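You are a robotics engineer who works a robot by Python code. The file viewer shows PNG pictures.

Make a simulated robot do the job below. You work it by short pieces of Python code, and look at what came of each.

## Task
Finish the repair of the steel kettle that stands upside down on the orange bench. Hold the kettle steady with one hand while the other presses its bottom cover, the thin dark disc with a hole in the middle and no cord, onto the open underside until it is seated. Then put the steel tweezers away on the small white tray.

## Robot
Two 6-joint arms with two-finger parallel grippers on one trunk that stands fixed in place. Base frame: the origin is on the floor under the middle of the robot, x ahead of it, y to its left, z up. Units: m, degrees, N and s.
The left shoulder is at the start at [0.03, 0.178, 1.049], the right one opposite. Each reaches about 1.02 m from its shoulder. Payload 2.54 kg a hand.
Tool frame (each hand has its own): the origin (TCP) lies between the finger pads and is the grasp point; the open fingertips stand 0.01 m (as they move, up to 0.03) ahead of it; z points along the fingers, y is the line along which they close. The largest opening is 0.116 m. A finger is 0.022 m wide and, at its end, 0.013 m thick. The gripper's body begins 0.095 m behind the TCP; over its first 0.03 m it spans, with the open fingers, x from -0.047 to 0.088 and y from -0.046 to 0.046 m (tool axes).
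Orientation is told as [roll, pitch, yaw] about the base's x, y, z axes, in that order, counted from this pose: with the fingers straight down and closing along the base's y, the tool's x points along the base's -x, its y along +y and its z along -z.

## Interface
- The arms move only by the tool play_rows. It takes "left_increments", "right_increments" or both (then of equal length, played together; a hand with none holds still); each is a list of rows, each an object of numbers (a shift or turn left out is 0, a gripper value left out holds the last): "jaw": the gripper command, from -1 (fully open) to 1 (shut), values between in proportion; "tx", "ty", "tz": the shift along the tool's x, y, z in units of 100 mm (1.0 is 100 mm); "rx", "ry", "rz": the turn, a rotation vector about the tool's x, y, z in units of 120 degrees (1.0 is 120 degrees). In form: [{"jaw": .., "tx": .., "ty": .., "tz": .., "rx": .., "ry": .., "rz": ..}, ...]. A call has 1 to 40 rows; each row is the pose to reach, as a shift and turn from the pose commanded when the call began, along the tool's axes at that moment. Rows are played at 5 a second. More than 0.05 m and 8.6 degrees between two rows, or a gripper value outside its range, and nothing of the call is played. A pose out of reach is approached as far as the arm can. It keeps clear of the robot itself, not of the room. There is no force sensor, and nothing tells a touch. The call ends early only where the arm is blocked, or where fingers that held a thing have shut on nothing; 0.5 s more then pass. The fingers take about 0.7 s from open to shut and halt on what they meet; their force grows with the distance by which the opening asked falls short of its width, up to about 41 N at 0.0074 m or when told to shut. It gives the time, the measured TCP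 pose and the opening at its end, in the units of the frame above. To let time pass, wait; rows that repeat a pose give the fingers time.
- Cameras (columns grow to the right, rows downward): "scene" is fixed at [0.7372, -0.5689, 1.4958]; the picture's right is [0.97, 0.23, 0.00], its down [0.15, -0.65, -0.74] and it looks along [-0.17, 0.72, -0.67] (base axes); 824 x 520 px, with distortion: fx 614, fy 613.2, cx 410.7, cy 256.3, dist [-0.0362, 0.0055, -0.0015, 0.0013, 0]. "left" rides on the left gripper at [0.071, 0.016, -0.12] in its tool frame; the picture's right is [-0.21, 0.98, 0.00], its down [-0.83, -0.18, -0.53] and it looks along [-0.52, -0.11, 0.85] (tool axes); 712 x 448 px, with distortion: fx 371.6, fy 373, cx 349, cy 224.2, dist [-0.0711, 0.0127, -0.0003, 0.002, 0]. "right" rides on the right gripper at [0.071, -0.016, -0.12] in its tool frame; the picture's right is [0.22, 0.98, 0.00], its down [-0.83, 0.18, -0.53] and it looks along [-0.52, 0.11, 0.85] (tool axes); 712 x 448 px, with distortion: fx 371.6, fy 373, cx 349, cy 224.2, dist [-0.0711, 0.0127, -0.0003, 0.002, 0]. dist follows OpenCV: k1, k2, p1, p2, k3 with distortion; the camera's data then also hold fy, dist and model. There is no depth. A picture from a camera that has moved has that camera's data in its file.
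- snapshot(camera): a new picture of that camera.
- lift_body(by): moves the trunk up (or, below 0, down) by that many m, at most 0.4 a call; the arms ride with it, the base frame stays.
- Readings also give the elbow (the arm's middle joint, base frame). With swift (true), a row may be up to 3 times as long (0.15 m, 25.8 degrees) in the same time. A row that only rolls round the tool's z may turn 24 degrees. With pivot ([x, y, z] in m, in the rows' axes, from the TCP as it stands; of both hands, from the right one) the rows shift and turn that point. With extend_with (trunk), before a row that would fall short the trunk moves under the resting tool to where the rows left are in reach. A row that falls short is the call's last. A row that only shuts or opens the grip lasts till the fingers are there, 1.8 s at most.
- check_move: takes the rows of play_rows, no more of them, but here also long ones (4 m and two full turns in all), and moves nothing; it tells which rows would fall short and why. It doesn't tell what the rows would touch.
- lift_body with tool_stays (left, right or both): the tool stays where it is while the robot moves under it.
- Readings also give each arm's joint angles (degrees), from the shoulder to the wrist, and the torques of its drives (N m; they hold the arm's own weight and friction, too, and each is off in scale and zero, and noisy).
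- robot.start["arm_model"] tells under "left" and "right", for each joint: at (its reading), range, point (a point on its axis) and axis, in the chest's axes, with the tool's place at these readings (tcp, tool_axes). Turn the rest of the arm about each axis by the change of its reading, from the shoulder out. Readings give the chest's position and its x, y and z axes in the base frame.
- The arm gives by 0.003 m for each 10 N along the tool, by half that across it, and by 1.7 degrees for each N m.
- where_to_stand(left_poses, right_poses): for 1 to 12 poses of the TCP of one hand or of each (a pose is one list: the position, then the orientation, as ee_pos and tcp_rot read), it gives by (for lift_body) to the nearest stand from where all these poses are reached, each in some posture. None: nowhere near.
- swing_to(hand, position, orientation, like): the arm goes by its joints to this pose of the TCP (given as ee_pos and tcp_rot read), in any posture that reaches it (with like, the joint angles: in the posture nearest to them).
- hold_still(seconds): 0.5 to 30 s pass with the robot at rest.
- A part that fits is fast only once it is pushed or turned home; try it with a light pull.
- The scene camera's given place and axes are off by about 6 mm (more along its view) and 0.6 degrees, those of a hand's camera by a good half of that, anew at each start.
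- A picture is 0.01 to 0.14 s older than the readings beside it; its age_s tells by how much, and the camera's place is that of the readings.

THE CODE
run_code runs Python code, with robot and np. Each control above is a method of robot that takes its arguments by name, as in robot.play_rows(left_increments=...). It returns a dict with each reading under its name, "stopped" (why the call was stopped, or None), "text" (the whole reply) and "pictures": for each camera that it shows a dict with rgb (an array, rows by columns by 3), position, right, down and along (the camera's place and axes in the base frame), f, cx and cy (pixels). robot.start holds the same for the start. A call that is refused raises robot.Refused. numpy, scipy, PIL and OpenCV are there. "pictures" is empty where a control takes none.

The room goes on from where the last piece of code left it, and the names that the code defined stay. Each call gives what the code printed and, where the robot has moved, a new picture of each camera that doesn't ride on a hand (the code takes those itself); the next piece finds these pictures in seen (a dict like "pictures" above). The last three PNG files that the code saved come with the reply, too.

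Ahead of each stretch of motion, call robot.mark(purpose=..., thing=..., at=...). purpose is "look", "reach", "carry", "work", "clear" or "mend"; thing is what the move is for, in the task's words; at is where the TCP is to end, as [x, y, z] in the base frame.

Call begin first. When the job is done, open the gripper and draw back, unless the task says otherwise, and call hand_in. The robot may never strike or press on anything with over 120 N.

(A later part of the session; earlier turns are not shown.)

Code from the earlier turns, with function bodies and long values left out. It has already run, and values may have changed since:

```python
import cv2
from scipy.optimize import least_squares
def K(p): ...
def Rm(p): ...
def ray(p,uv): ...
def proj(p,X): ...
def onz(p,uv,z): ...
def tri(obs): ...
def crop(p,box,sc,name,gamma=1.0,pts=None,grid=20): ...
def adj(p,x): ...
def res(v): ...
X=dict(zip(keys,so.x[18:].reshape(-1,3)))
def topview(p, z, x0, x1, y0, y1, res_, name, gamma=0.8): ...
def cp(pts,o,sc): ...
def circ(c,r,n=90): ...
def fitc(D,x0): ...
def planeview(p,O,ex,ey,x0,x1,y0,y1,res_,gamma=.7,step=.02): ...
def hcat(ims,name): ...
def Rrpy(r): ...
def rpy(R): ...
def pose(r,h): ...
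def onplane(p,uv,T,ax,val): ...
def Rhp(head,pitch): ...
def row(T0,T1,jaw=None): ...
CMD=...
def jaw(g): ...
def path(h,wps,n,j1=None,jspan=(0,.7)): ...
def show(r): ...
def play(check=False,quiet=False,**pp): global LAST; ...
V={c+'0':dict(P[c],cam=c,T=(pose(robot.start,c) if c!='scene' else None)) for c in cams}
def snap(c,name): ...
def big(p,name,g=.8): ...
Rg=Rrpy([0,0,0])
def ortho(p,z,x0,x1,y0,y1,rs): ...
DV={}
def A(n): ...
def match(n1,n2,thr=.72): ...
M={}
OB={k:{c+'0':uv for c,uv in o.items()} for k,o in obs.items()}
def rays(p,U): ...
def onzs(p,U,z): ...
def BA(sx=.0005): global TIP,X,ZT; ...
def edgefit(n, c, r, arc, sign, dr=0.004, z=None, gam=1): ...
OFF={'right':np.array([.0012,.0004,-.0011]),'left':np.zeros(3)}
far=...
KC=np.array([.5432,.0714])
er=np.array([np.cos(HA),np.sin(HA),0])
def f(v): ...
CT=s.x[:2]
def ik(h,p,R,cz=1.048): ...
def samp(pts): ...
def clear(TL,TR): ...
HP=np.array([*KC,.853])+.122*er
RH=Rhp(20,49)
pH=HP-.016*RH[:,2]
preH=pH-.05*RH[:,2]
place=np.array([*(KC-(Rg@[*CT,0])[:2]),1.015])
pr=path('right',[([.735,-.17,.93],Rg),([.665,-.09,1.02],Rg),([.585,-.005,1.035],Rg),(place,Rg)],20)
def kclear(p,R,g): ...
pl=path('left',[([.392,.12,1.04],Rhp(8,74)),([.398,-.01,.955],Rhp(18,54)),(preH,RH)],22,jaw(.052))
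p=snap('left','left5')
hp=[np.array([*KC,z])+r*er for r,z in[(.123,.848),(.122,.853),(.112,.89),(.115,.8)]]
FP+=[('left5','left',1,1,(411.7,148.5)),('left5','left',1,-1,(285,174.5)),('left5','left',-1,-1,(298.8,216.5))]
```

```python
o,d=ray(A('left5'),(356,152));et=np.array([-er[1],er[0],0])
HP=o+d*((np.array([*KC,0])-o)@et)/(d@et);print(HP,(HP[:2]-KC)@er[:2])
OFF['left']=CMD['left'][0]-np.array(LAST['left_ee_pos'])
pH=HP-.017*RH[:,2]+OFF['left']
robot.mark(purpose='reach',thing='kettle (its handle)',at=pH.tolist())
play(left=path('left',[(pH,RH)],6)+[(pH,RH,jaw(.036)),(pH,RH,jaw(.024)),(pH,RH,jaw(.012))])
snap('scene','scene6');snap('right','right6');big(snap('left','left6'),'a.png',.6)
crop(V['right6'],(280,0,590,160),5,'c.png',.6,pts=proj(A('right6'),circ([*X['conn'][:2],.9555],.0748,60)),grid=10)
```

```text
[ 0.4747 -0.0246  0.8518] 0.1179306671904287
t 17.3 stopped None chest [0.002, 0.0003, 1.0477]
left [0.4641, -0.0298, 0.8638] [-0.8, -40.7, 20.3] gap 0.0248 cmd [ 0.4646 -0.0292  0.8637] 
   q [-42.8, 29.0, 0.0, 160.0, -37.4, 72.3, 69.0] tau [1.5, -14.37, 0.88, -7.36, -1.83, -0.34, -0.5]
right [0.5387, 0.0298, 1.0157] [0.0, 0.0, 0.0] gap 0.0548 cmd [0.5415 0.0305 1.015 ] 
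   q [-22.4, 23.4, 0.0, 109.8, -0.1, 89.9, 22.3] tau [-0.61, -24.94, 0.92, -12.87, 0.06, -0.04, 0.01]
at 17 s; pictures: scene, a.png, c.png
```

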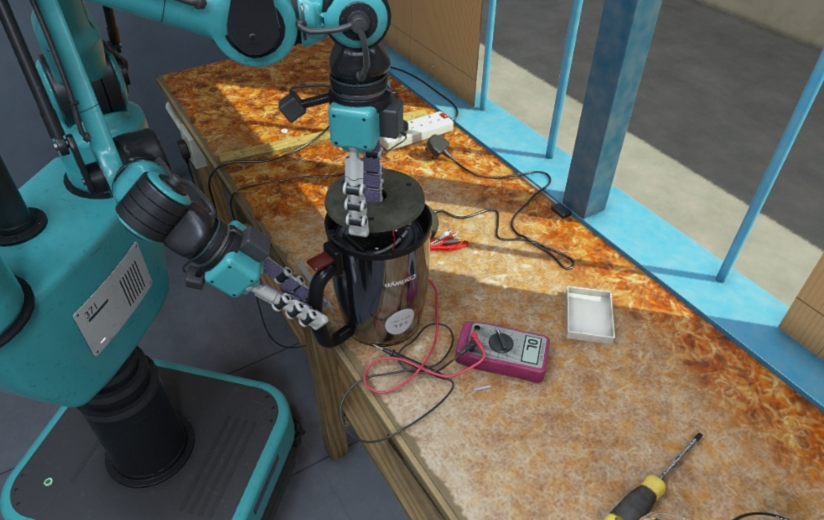

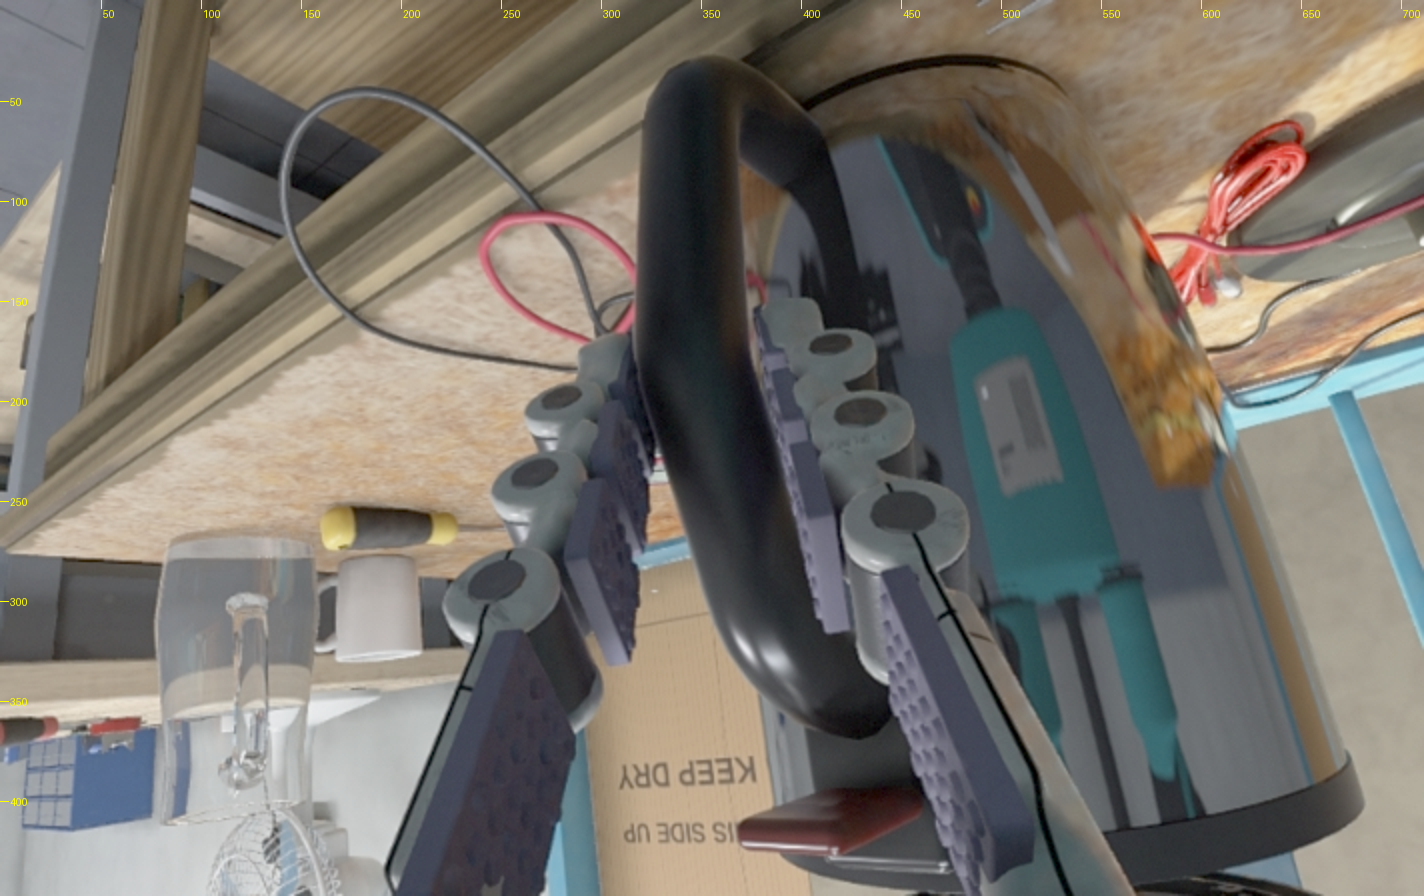

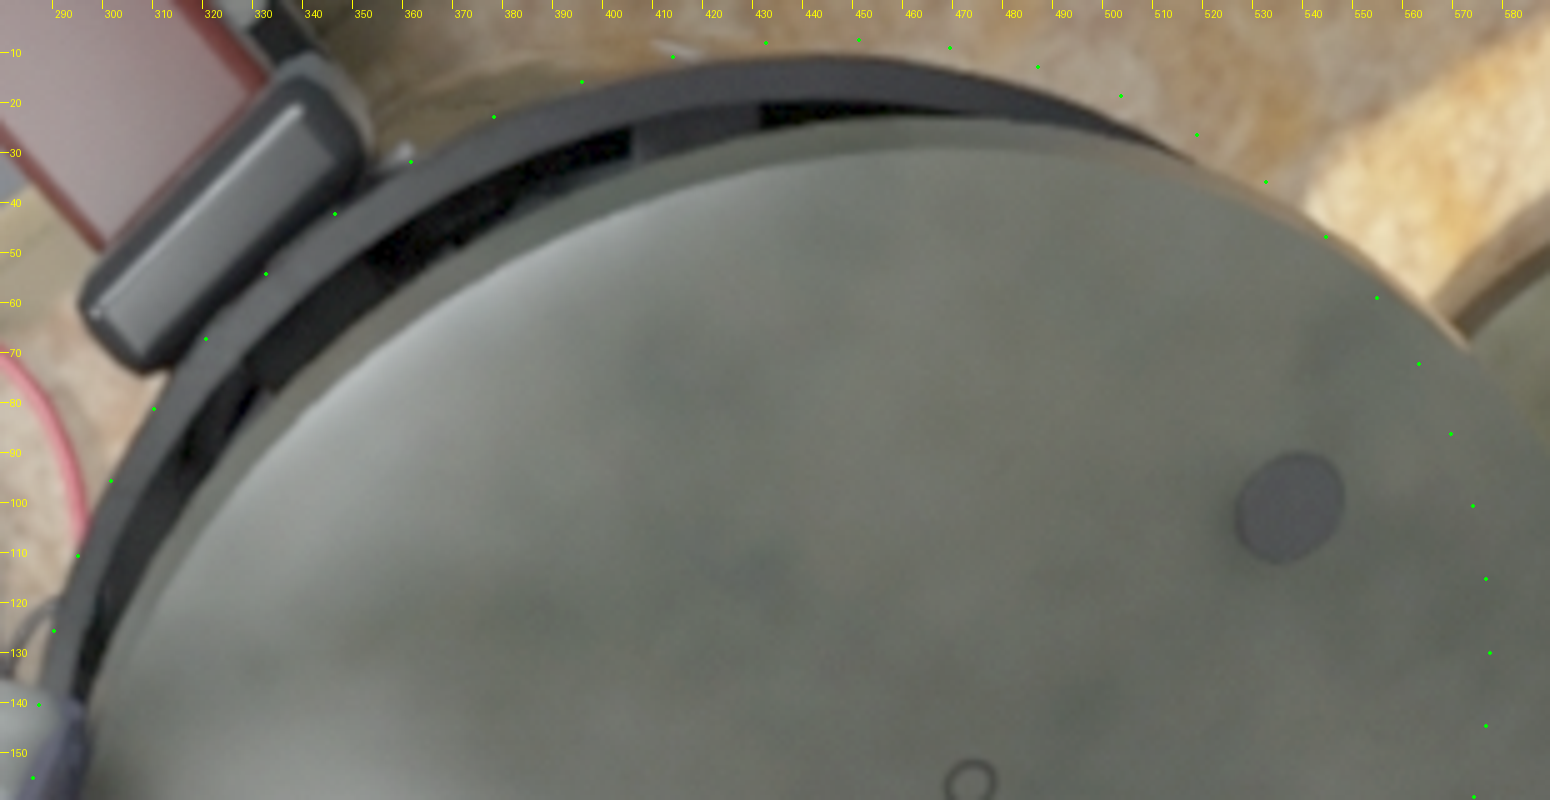

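```python
def shift(n1,n2,box):
    a=V[n1]['rgb'].astype('f4').mean(2);b=V[n2]['rgb'].astype('f4').mean(2)
    W=np.array([[1,0,box[0]],[0,1,box[1]]],'f4')
    cc,W=cv2.findTransformECC(a[box[1]:box[3],box[0]:box[2]].copy(),b,W,cv2.MOTION_TRANSLATION,(3,100,1e-6),None,3);return W[:,2]-box[:2],round(cc,3)
for nm,b in dict(lever=(305,243,340,272),logo=(382,270,418,290),sticker=(382,305,417,337),foot=(362,336,372,347),bench=(560,280,620,345)).items():print(nm,shift('scene5','scene6',b))
print(shift('right5','right6',(300,12,356,60)),shift('right5','right6',(340,310,420,350)))
DV['right6']=DV['right5']
def fixfit(Y,r,x0=KC): 
    s=least_squares(lambda v:np.linalg.norm(Y[:,:2]-v,axis=1)-r,x0);return s.x,s.fun.std()
# cover: top edge in the hand camera and far edge in the scene camera
T=pose(LAST,'right');cc=T[0]+T[1]@[*CT,0]
Er=edgefit('right6',[*cc[:2],.9915],.0675,np.r_[-80:-5:5,40:125:5],1,dr=.003)
Es=edgefit('scene6',[*cc[:2],.9915],.0675,np.r_[30:85:5,140:190:5],1,dr=.005)
x,f=fitc([(A('right6'),Er),(A('scene6'),Es)],[*cc[:2],.99,.0675]);print('cover',x,f.std(),'expected',cc)
Rr=edgefit('right6',[.543,.0695,.953],.0748,np.r_[160:205:3,250:262:3],1,dr=.003)
Rs=edgefit('scene6',[.543,.0695,.953],.0748,np.r_[20:48:4,175:200:4],1,dr=.004)
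print(fixfit(onzs(A('right6'),Rr,.953),.0748),fixfit(onzs(A('scene6'),Rs,.953),.0748))
Rr5=edgefit('right5',[.543,.0714,.953],.0748,np.r_[160:205:3,250:262:3],1,dr=.003);print(fixfit(onzs(A('right5'),Rr5,.953),.0748))
print(fitc([(A(n),U) for n,U in far.items()],[.543,.071,.956,.075])[0])
crop(V['scene6'],(300,160,450,280),9,'a.png',.5,pts=np.r_[proj(A('scene6'),circ([.5432,.0697,.953],.0748,40)),proj(A('scene6'),circ(x[:3],x[3],40))],grid=10)
crop(V['right6'],(270,0,620,320),4,'b.png',.6,pts=np.r_[proj(A('right6'),circ([.5432,.0697,.953],.0748,60)),proj(A('right6'),circ(x[:3],x[3],60))])
```

```text
lever (array([0.1288, 0.7269]), 0.996)
logo (array([0.2486, 0.5653]), 0.991)
sticker (array([0.1513, 0.3594]), 0.998)
foot (array([-0.1338,  0.1255]), 0.982)
bench (array([-0.0123,  0.0006]), 1.0)
(array([-3.6166,  1.3194]), 0.987) (array([-0.0551,  0.0092]), 0.997)
cover [0.5398 0.071  0.9911 0.068 ] 0.0011320054768726657 expected [0.5404 0.0707 1.0157]
(array([0.5435, 0.0708]), np.float64(0.00034044662331139154)) (array([0.5419, 0.0743]), np.float64(0.0008155197482682978))
(array([0.5429, 0.0723]), np.float64(0.0001422318266521516))
[0.5436 0.0722 0.9523 0.0753]
at 17 s; pictures: a.png, b.png
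```

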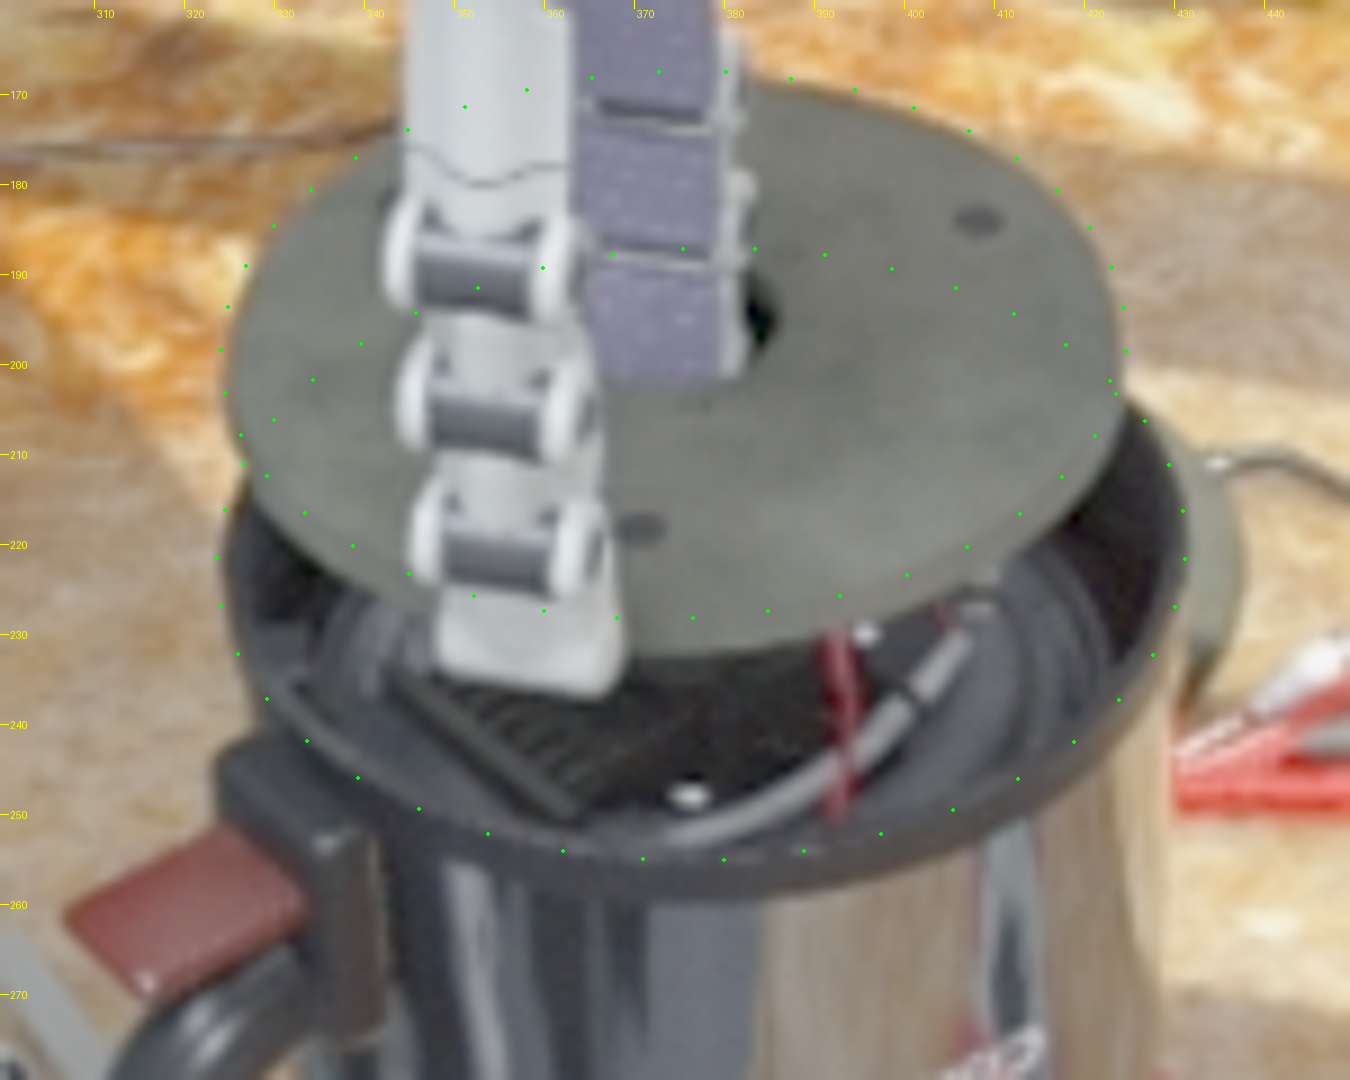

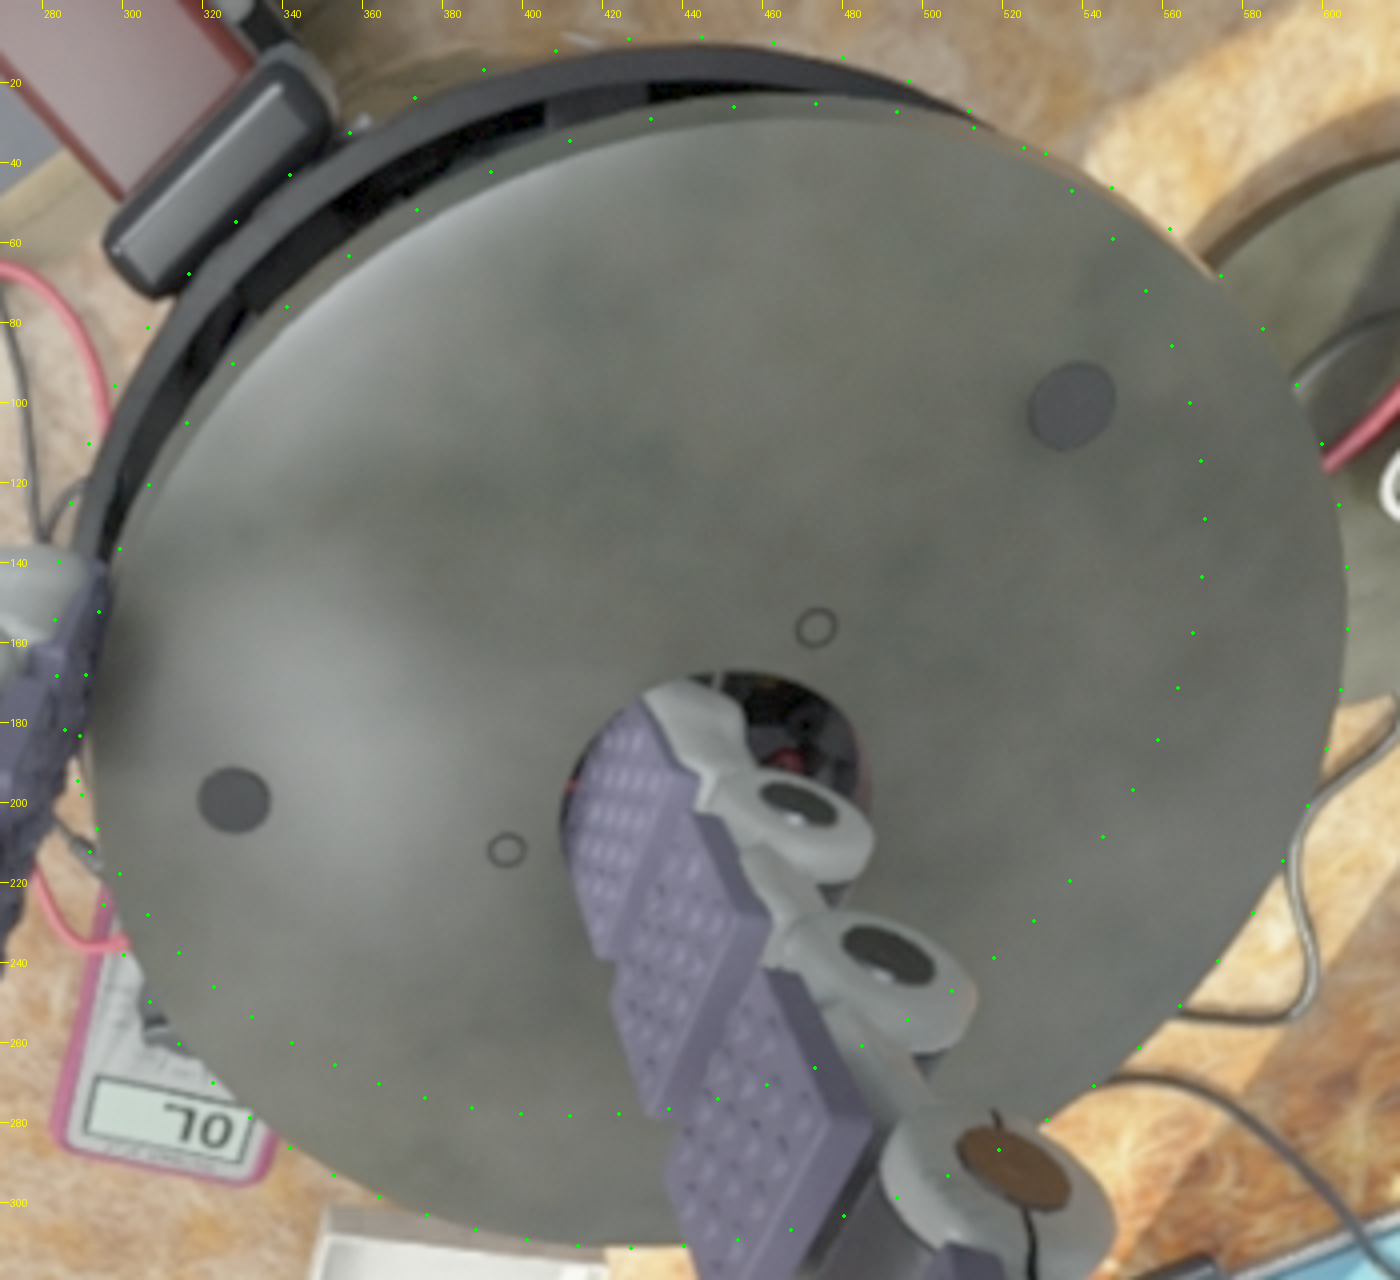

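```python
g=CMD['right'][0]+[.0035,-.0002,-.031]
robot.mark(purpose='carry',thing='bottom cover',at=g.tolist())
play(right=path('right',[(g+[0,0,.012],Rg),(g,Rg)],6))
snap('scene','scene7');snap('right','right7');snap('left','left7')
crop(V['scene7'],(300,160,450,280),9,'a.png',.5,grid=10)
crop(V['right7'],(260,0,640,340),4,'b.png',.6)
crop(V['left7'],(360,340,712,448),4,'c.png',.6)
```

```text
t 18.9 stopped None chest [0.0021, 0.0003, 1.0477]
left [0.4642, -0.0298, 0.8638] [-0.7, -40.7, 20.3] gap 0.0248 cmd [ 0.4646 -0.0292  0.8637] 
   q [-42.8, 29.0, 0.0, 160.0, -37.4, 72.3, 69.0] tau [1.58, -14.93, 0.67, -6.49, -1.86, -0.44, -0.52]
right [0.5419, 0.0299, 0.9848] [0.0, 0.1, 0.0] gap 0.0548 cmd [0.545  0.0303 0.984 ] 
   q [-22.3, 25.8, 0.0, 114.5, -0.1, 89.9, 22.2] tau [-0.54, -25.41, 0.93, -12.1, 0.03, 0.01, 0.02]
at 19 s; pictures: scene, a.png, b.png, c.png
```

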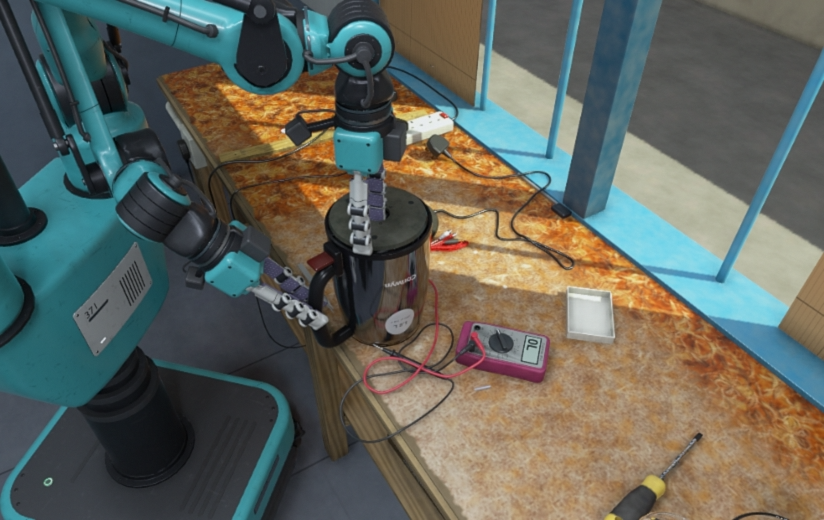

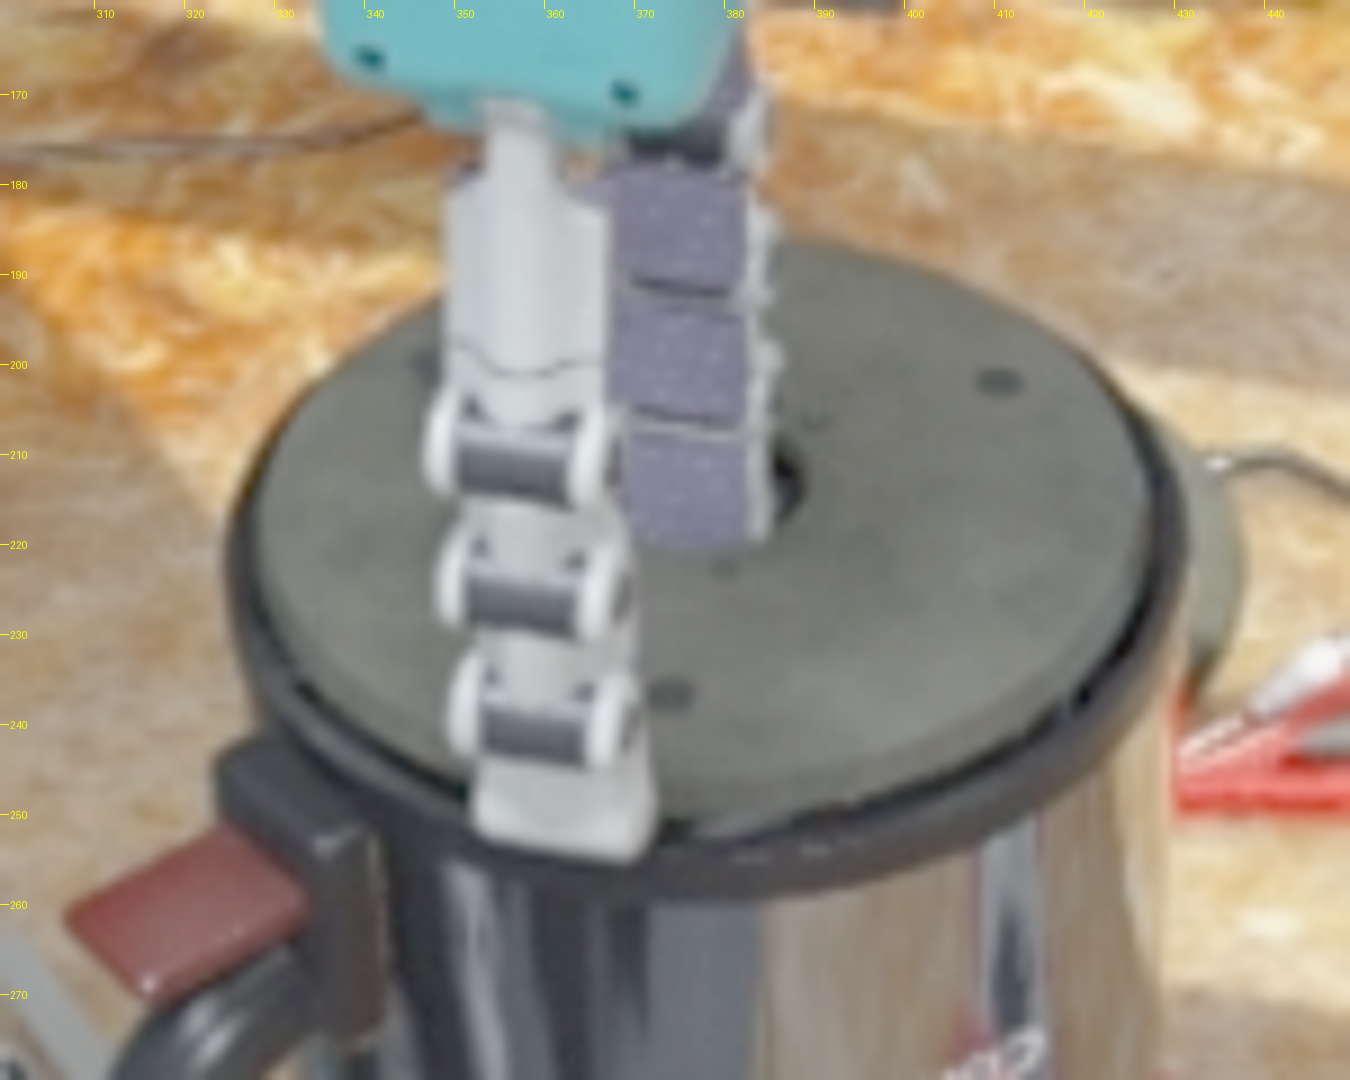

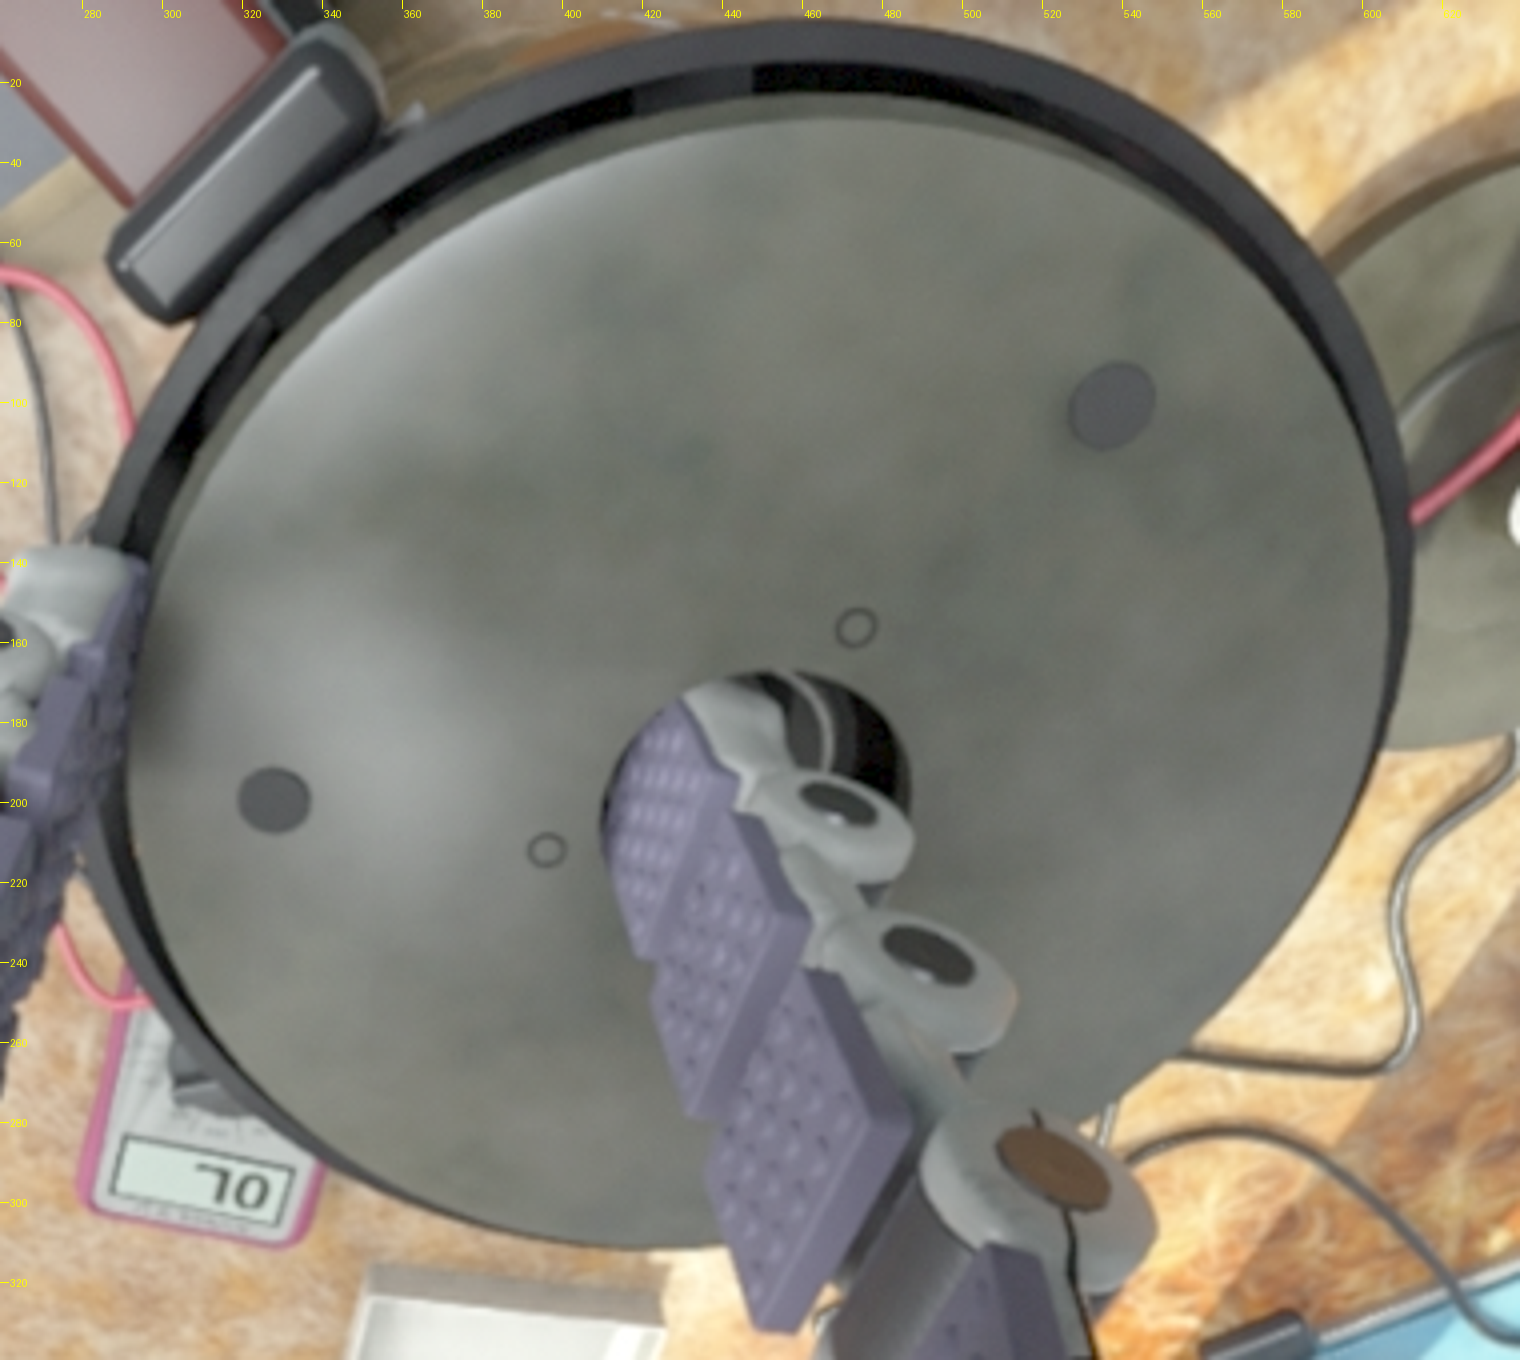

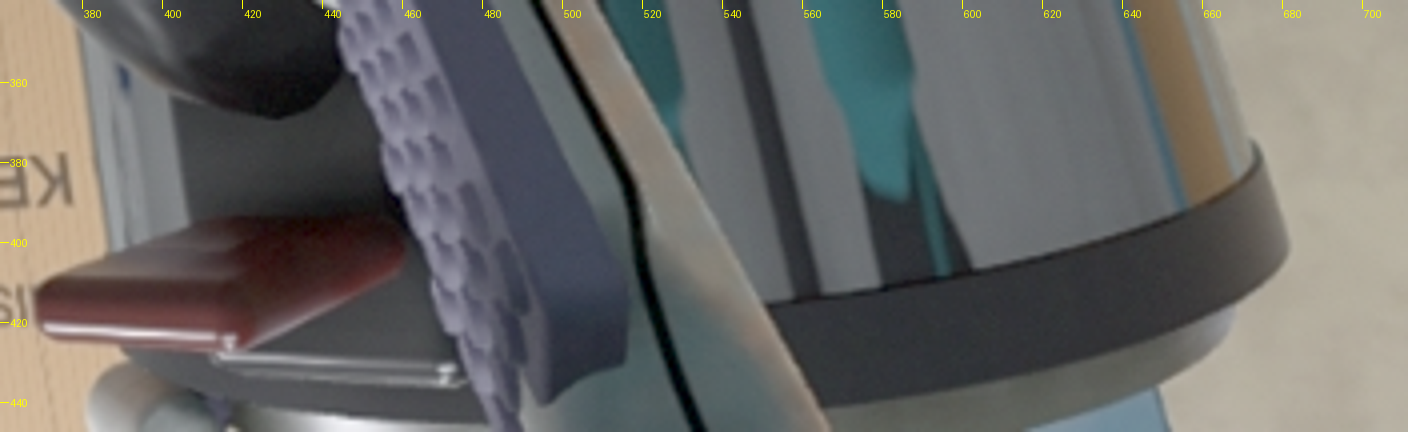

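```python
g=CMD['right'][0]+[0,0,-.0016]
robot.mark(purpose='carry',thing='bottom cover',at=g.tolist())
play(right=[(g,Rg,None),(g,Rg,jaw(.065))])
snap('scene','scene8');snap('right','right8');snap('left','left8')
crop(V['scene8'],(300,160,450,280),9,'a.png',.5,grid=10)
crop(V['right8'],(260,0,640,340),4,'b.png',.6)
crop(V['left8'],(360,340,712,448),4,'c.png',.6)
```

```text
t 19.8 stopped None chest [0.002, 0.0003, 1.0477]
left [0.4642, -0.0298, 0.8638] [-0.8, -40.7, 20.3] gap 0.0248 cmd [ 0.4646 -0.0292  0.8637] 
   q [-42.8, 29.0, 0.0, 160.0, -37.4, 72.3, 69.0] tau [1.41, -15.21, 0.85, -7.38, -1.84, -0.4, -0.47]
right [0.542, 0.0297, 0.9839] [0.0, 0.1, -0.1] gap 0.0647 cmd [0.545  0.0303 0.9824] 
   q [-22.2, 26.0, 0.0, 114.7, 0.0, 90.0, 22.2] tau [-0.23, -25.95, 0.88, -12.35, 0.1, -0.08, -0.01]
at 20 s; pictures: scene, a.png, b.png, c.png
```

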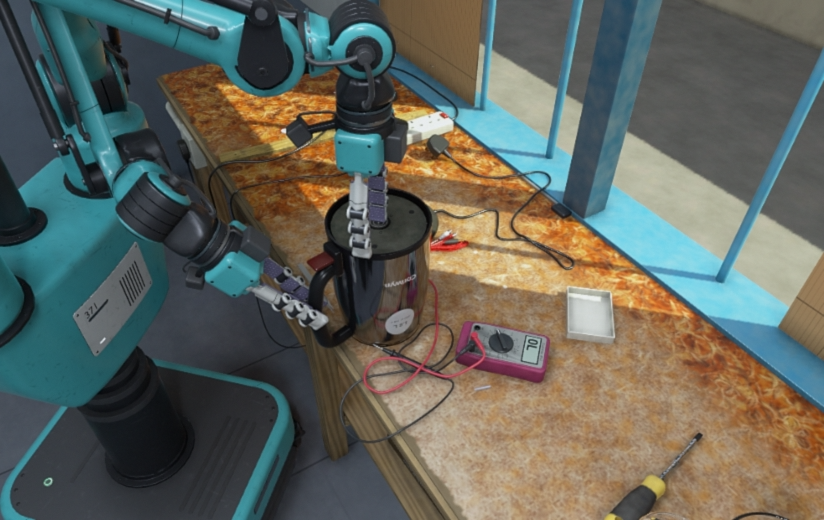

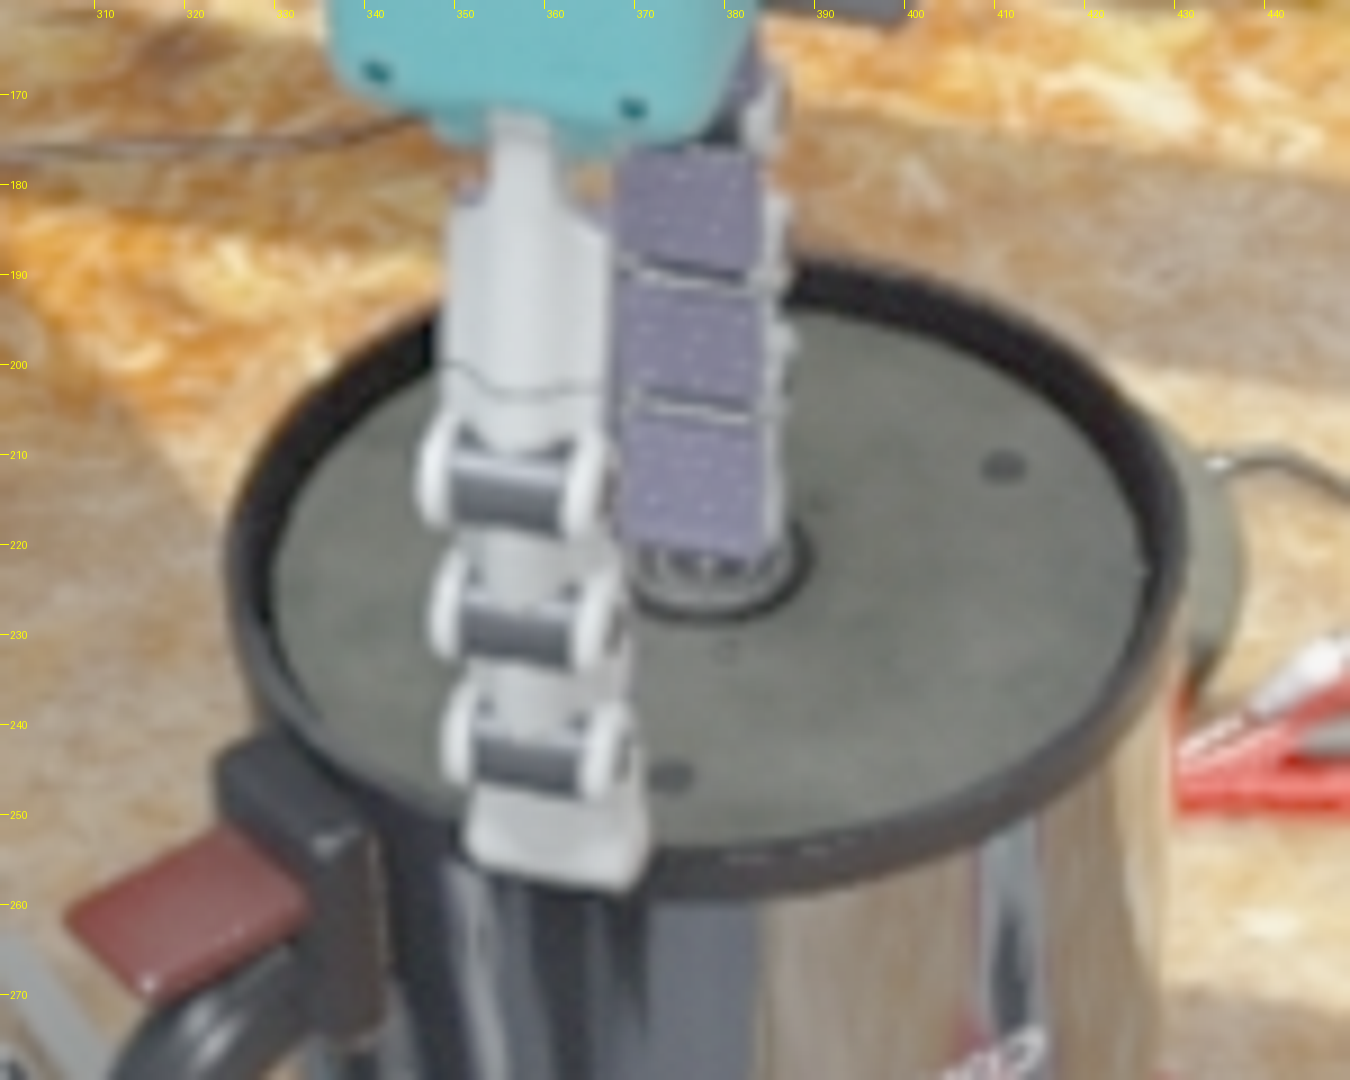

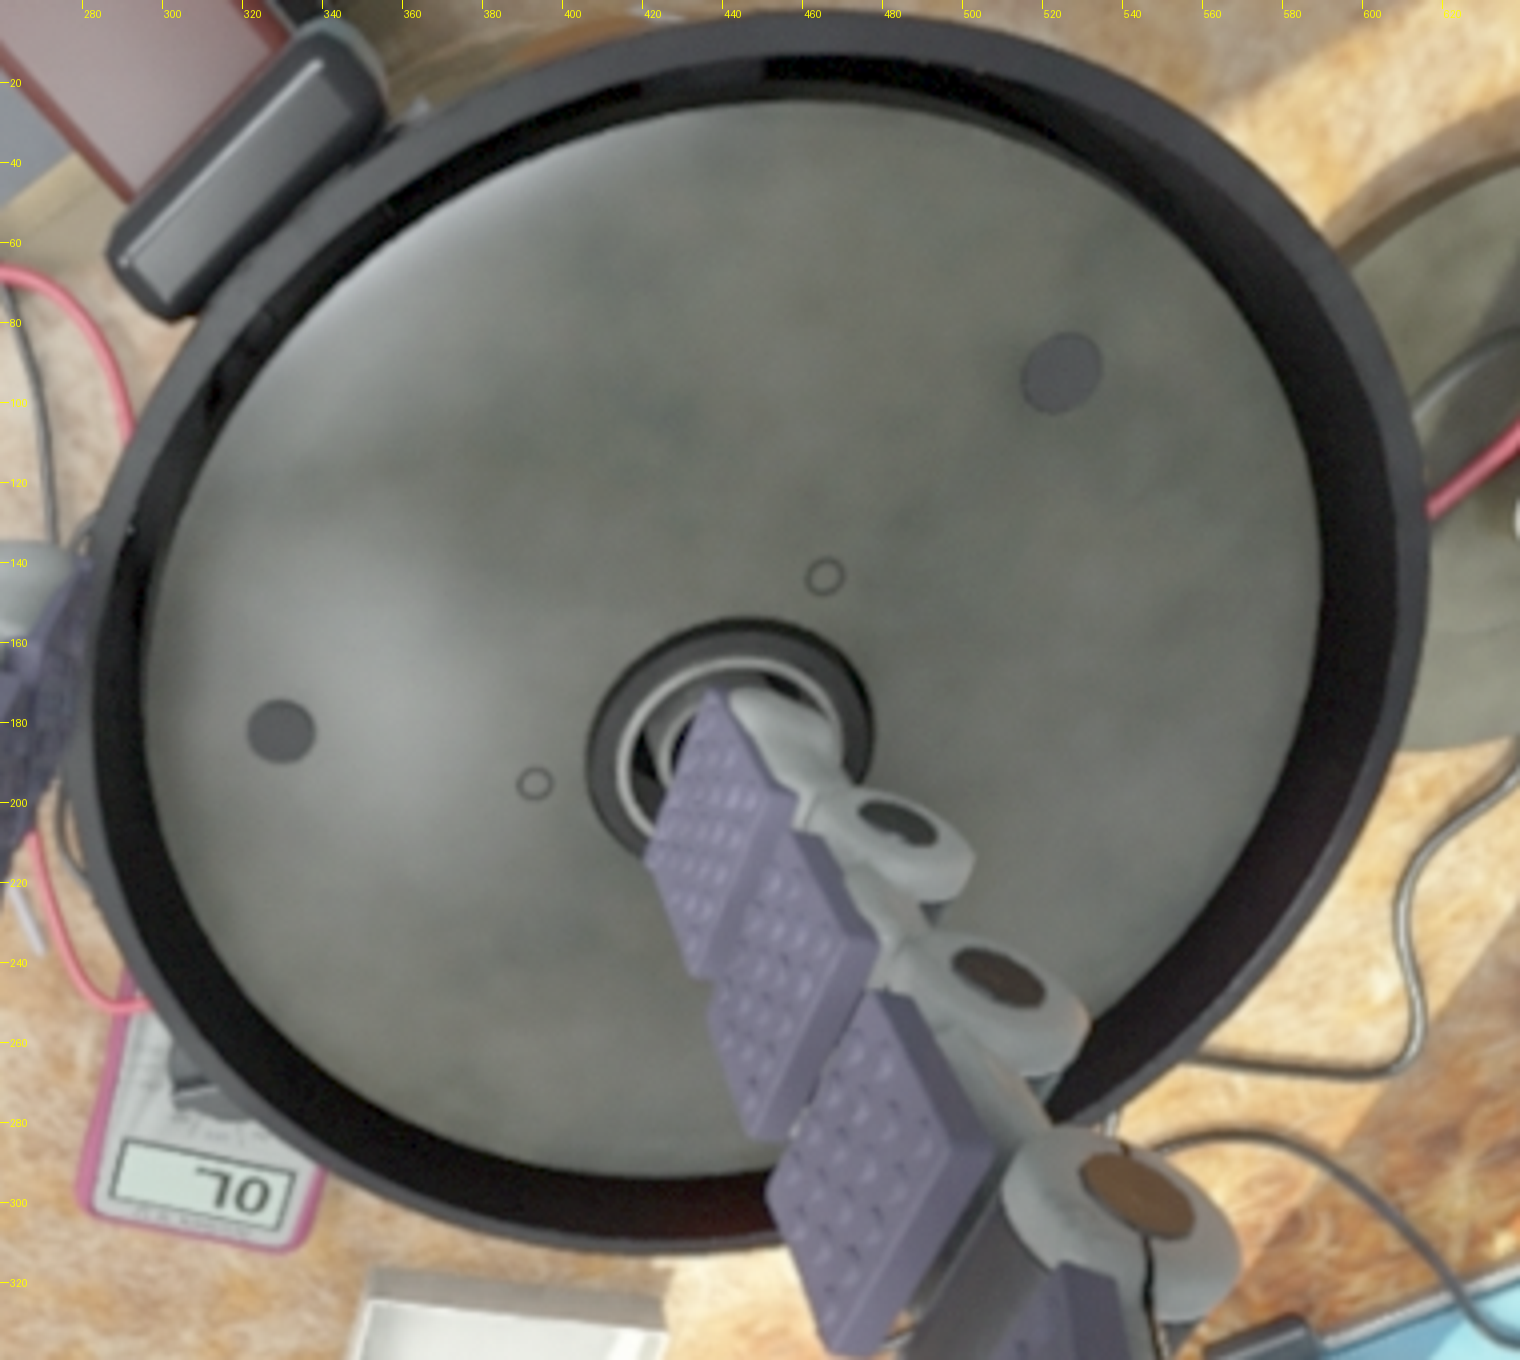

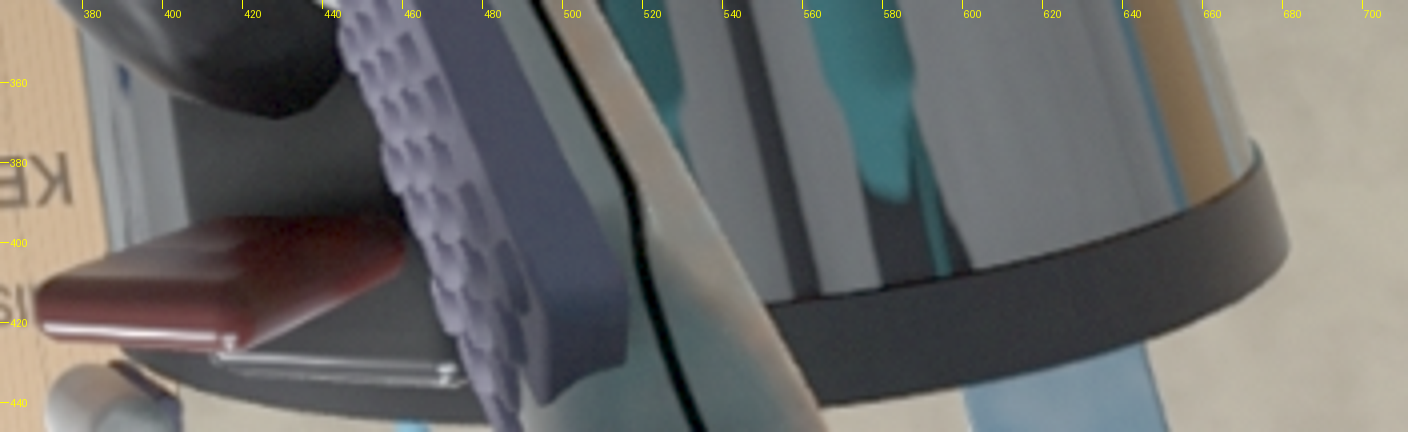

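```python
def dot(n,uv,r):
    g=V[n]['rgb'].astype('f4')[...,1];u,v=int(round(uv[0])),int(round(uv[1]));a=g[v-r:v+r+1,u-r:u+r+1]
    yy,xx=np.mgrid[-r:r+1,-r:r+1];ring=np.hypot(xx,yy)>r-1;B=np.c_[xx[ring],yy[ring],np.ones(ring.sum())]
    co=np.linalg.lstsq(B,a[ring],rcond=None)[0];bg=co[0]*xx+co[1]*yy+co[2];w=(bg-a)/bg;w=np.clip((w/w.max()-.25)/.4,0,1)*~ring
    return np.array([u+(w*xx).sum()/w.sum(),v+(w*yy).sum()/w.sum()])
for nm,(a,b,c,d) in {'d1':((537.5,100.8),None,(524.8,92.7),None),'d3':((327.8,199.3),(374,236.6),(329.7,182.2),(374,245.7))}.items():
    print(nm,dot('right7',a,15),dot('right8',c,15))
print(tri([(A('right7'),dot('right7',(327.8,199.3),15)),(A('scene7'),cp((670,693),(300,160),9))]),tri([(A('right8'),dot('right8',(329.7,182.2),15)),(A('scene8'),cp((671,776),(300,160),9))]))
print(dot('scene7',(410.5,202),5),dot('scene8',(411,211.4),5))
L=np.linalg.norm(X['d1']-X['d3'])
for n,a,b in [('right7',(537.5,100.8),(327.8,199.3)),('right8',(524.8,92.7),(329.7,182.2))]:
    U=[dot(n,a,15),dot(n,b,15)];z=least_squares(lambda z:np.linalg.norm(np.diff(onzs(A(n),U,z[0]),axis=0))-L,[.95]).x[0];print(n,z,onzs(A(n),U,z))
```

```text
d1 [537.0608 100.9992] [524.4432  92.6685]
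d3 [328.227  199.5917] [329.9527 182.4008]
(array([0.553 , 0.0209, 0.9641]), array([0.0008, 0.0008])) (array([0.552 , 0.0218, 0.9465]), array([0.0005, 0.0005]))
[410.5364 202.0116] [411.0077 211.4895]
right7 0.9637730339056364 [[0.4961 0.0891 0.9638]
 [0.5538 0.0213 0.9638]]
right8 0.9465359955978244 [[0.4958 0.0909 0.9465]
 [0.5524 0.0221 0.9465]]
at 20 s; pictures: none, as the robot has not moved
```

```python
g0=CMD['right'][0];c=np.array([.5462,.0716,0])
robot.mark(purpose='work',thing='bottom cover',at=[.543,.071,.968])
pr=path('right',[(g0+[0,.008,.005],Rg),(c+[0,-.006,.986],Rg),(c+[0,0,.976],Rg)],6)
pr+=[(c+[0,0,z],Rg,None) for z in(.973,.970,.967,.964,.961,.959)]
play(right=pr)
snap('scene','scene9');snap('right','right9');snap('left','left9')
print(dot('scene9',(411,212.4),5),shift('scene8','scene9',(305,243,340,272)))
crop(V['scene9'],(300,160,450,280),9,'a.png',.5,grid=10)
crop(V['right9'],(160,0,560,340),4,'b.png',.6)
```

```text
t 22.5 stopped None chest [0.0015, -0.0012, 1.0476]
left [0.4639, -0.0295, 0.8636] [-1.0, -40.8, 20.7] gap 0.0248 cmd [ 0.4646 -0.0292  0.8637] 
   q [-42.6, 29.3, 0.0, 160.2, -37.2, 72.0, 69.0] tau [0.4, -15.94, 0.64, -6.71, -1.64, -0.55, -0.69]
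right [0.5429, 0.0716, 0.9738] [0.1, -0.2, 0.0] gap 0.0683 cmd [0.5462 0.0716 0.959 ] 
   q [-26.1, 29.5, 0.0, 115.0, 0.0, 89.8, 26.0] tau [-0.47, -20.72, 0.87, -0.75, 0.31, 1.16, 0.03]
[410.7136 211.9983] (array([-0.2318, -0.3179]), 0.997)
at 23 s; pictures: scene, a.png, b.png
```

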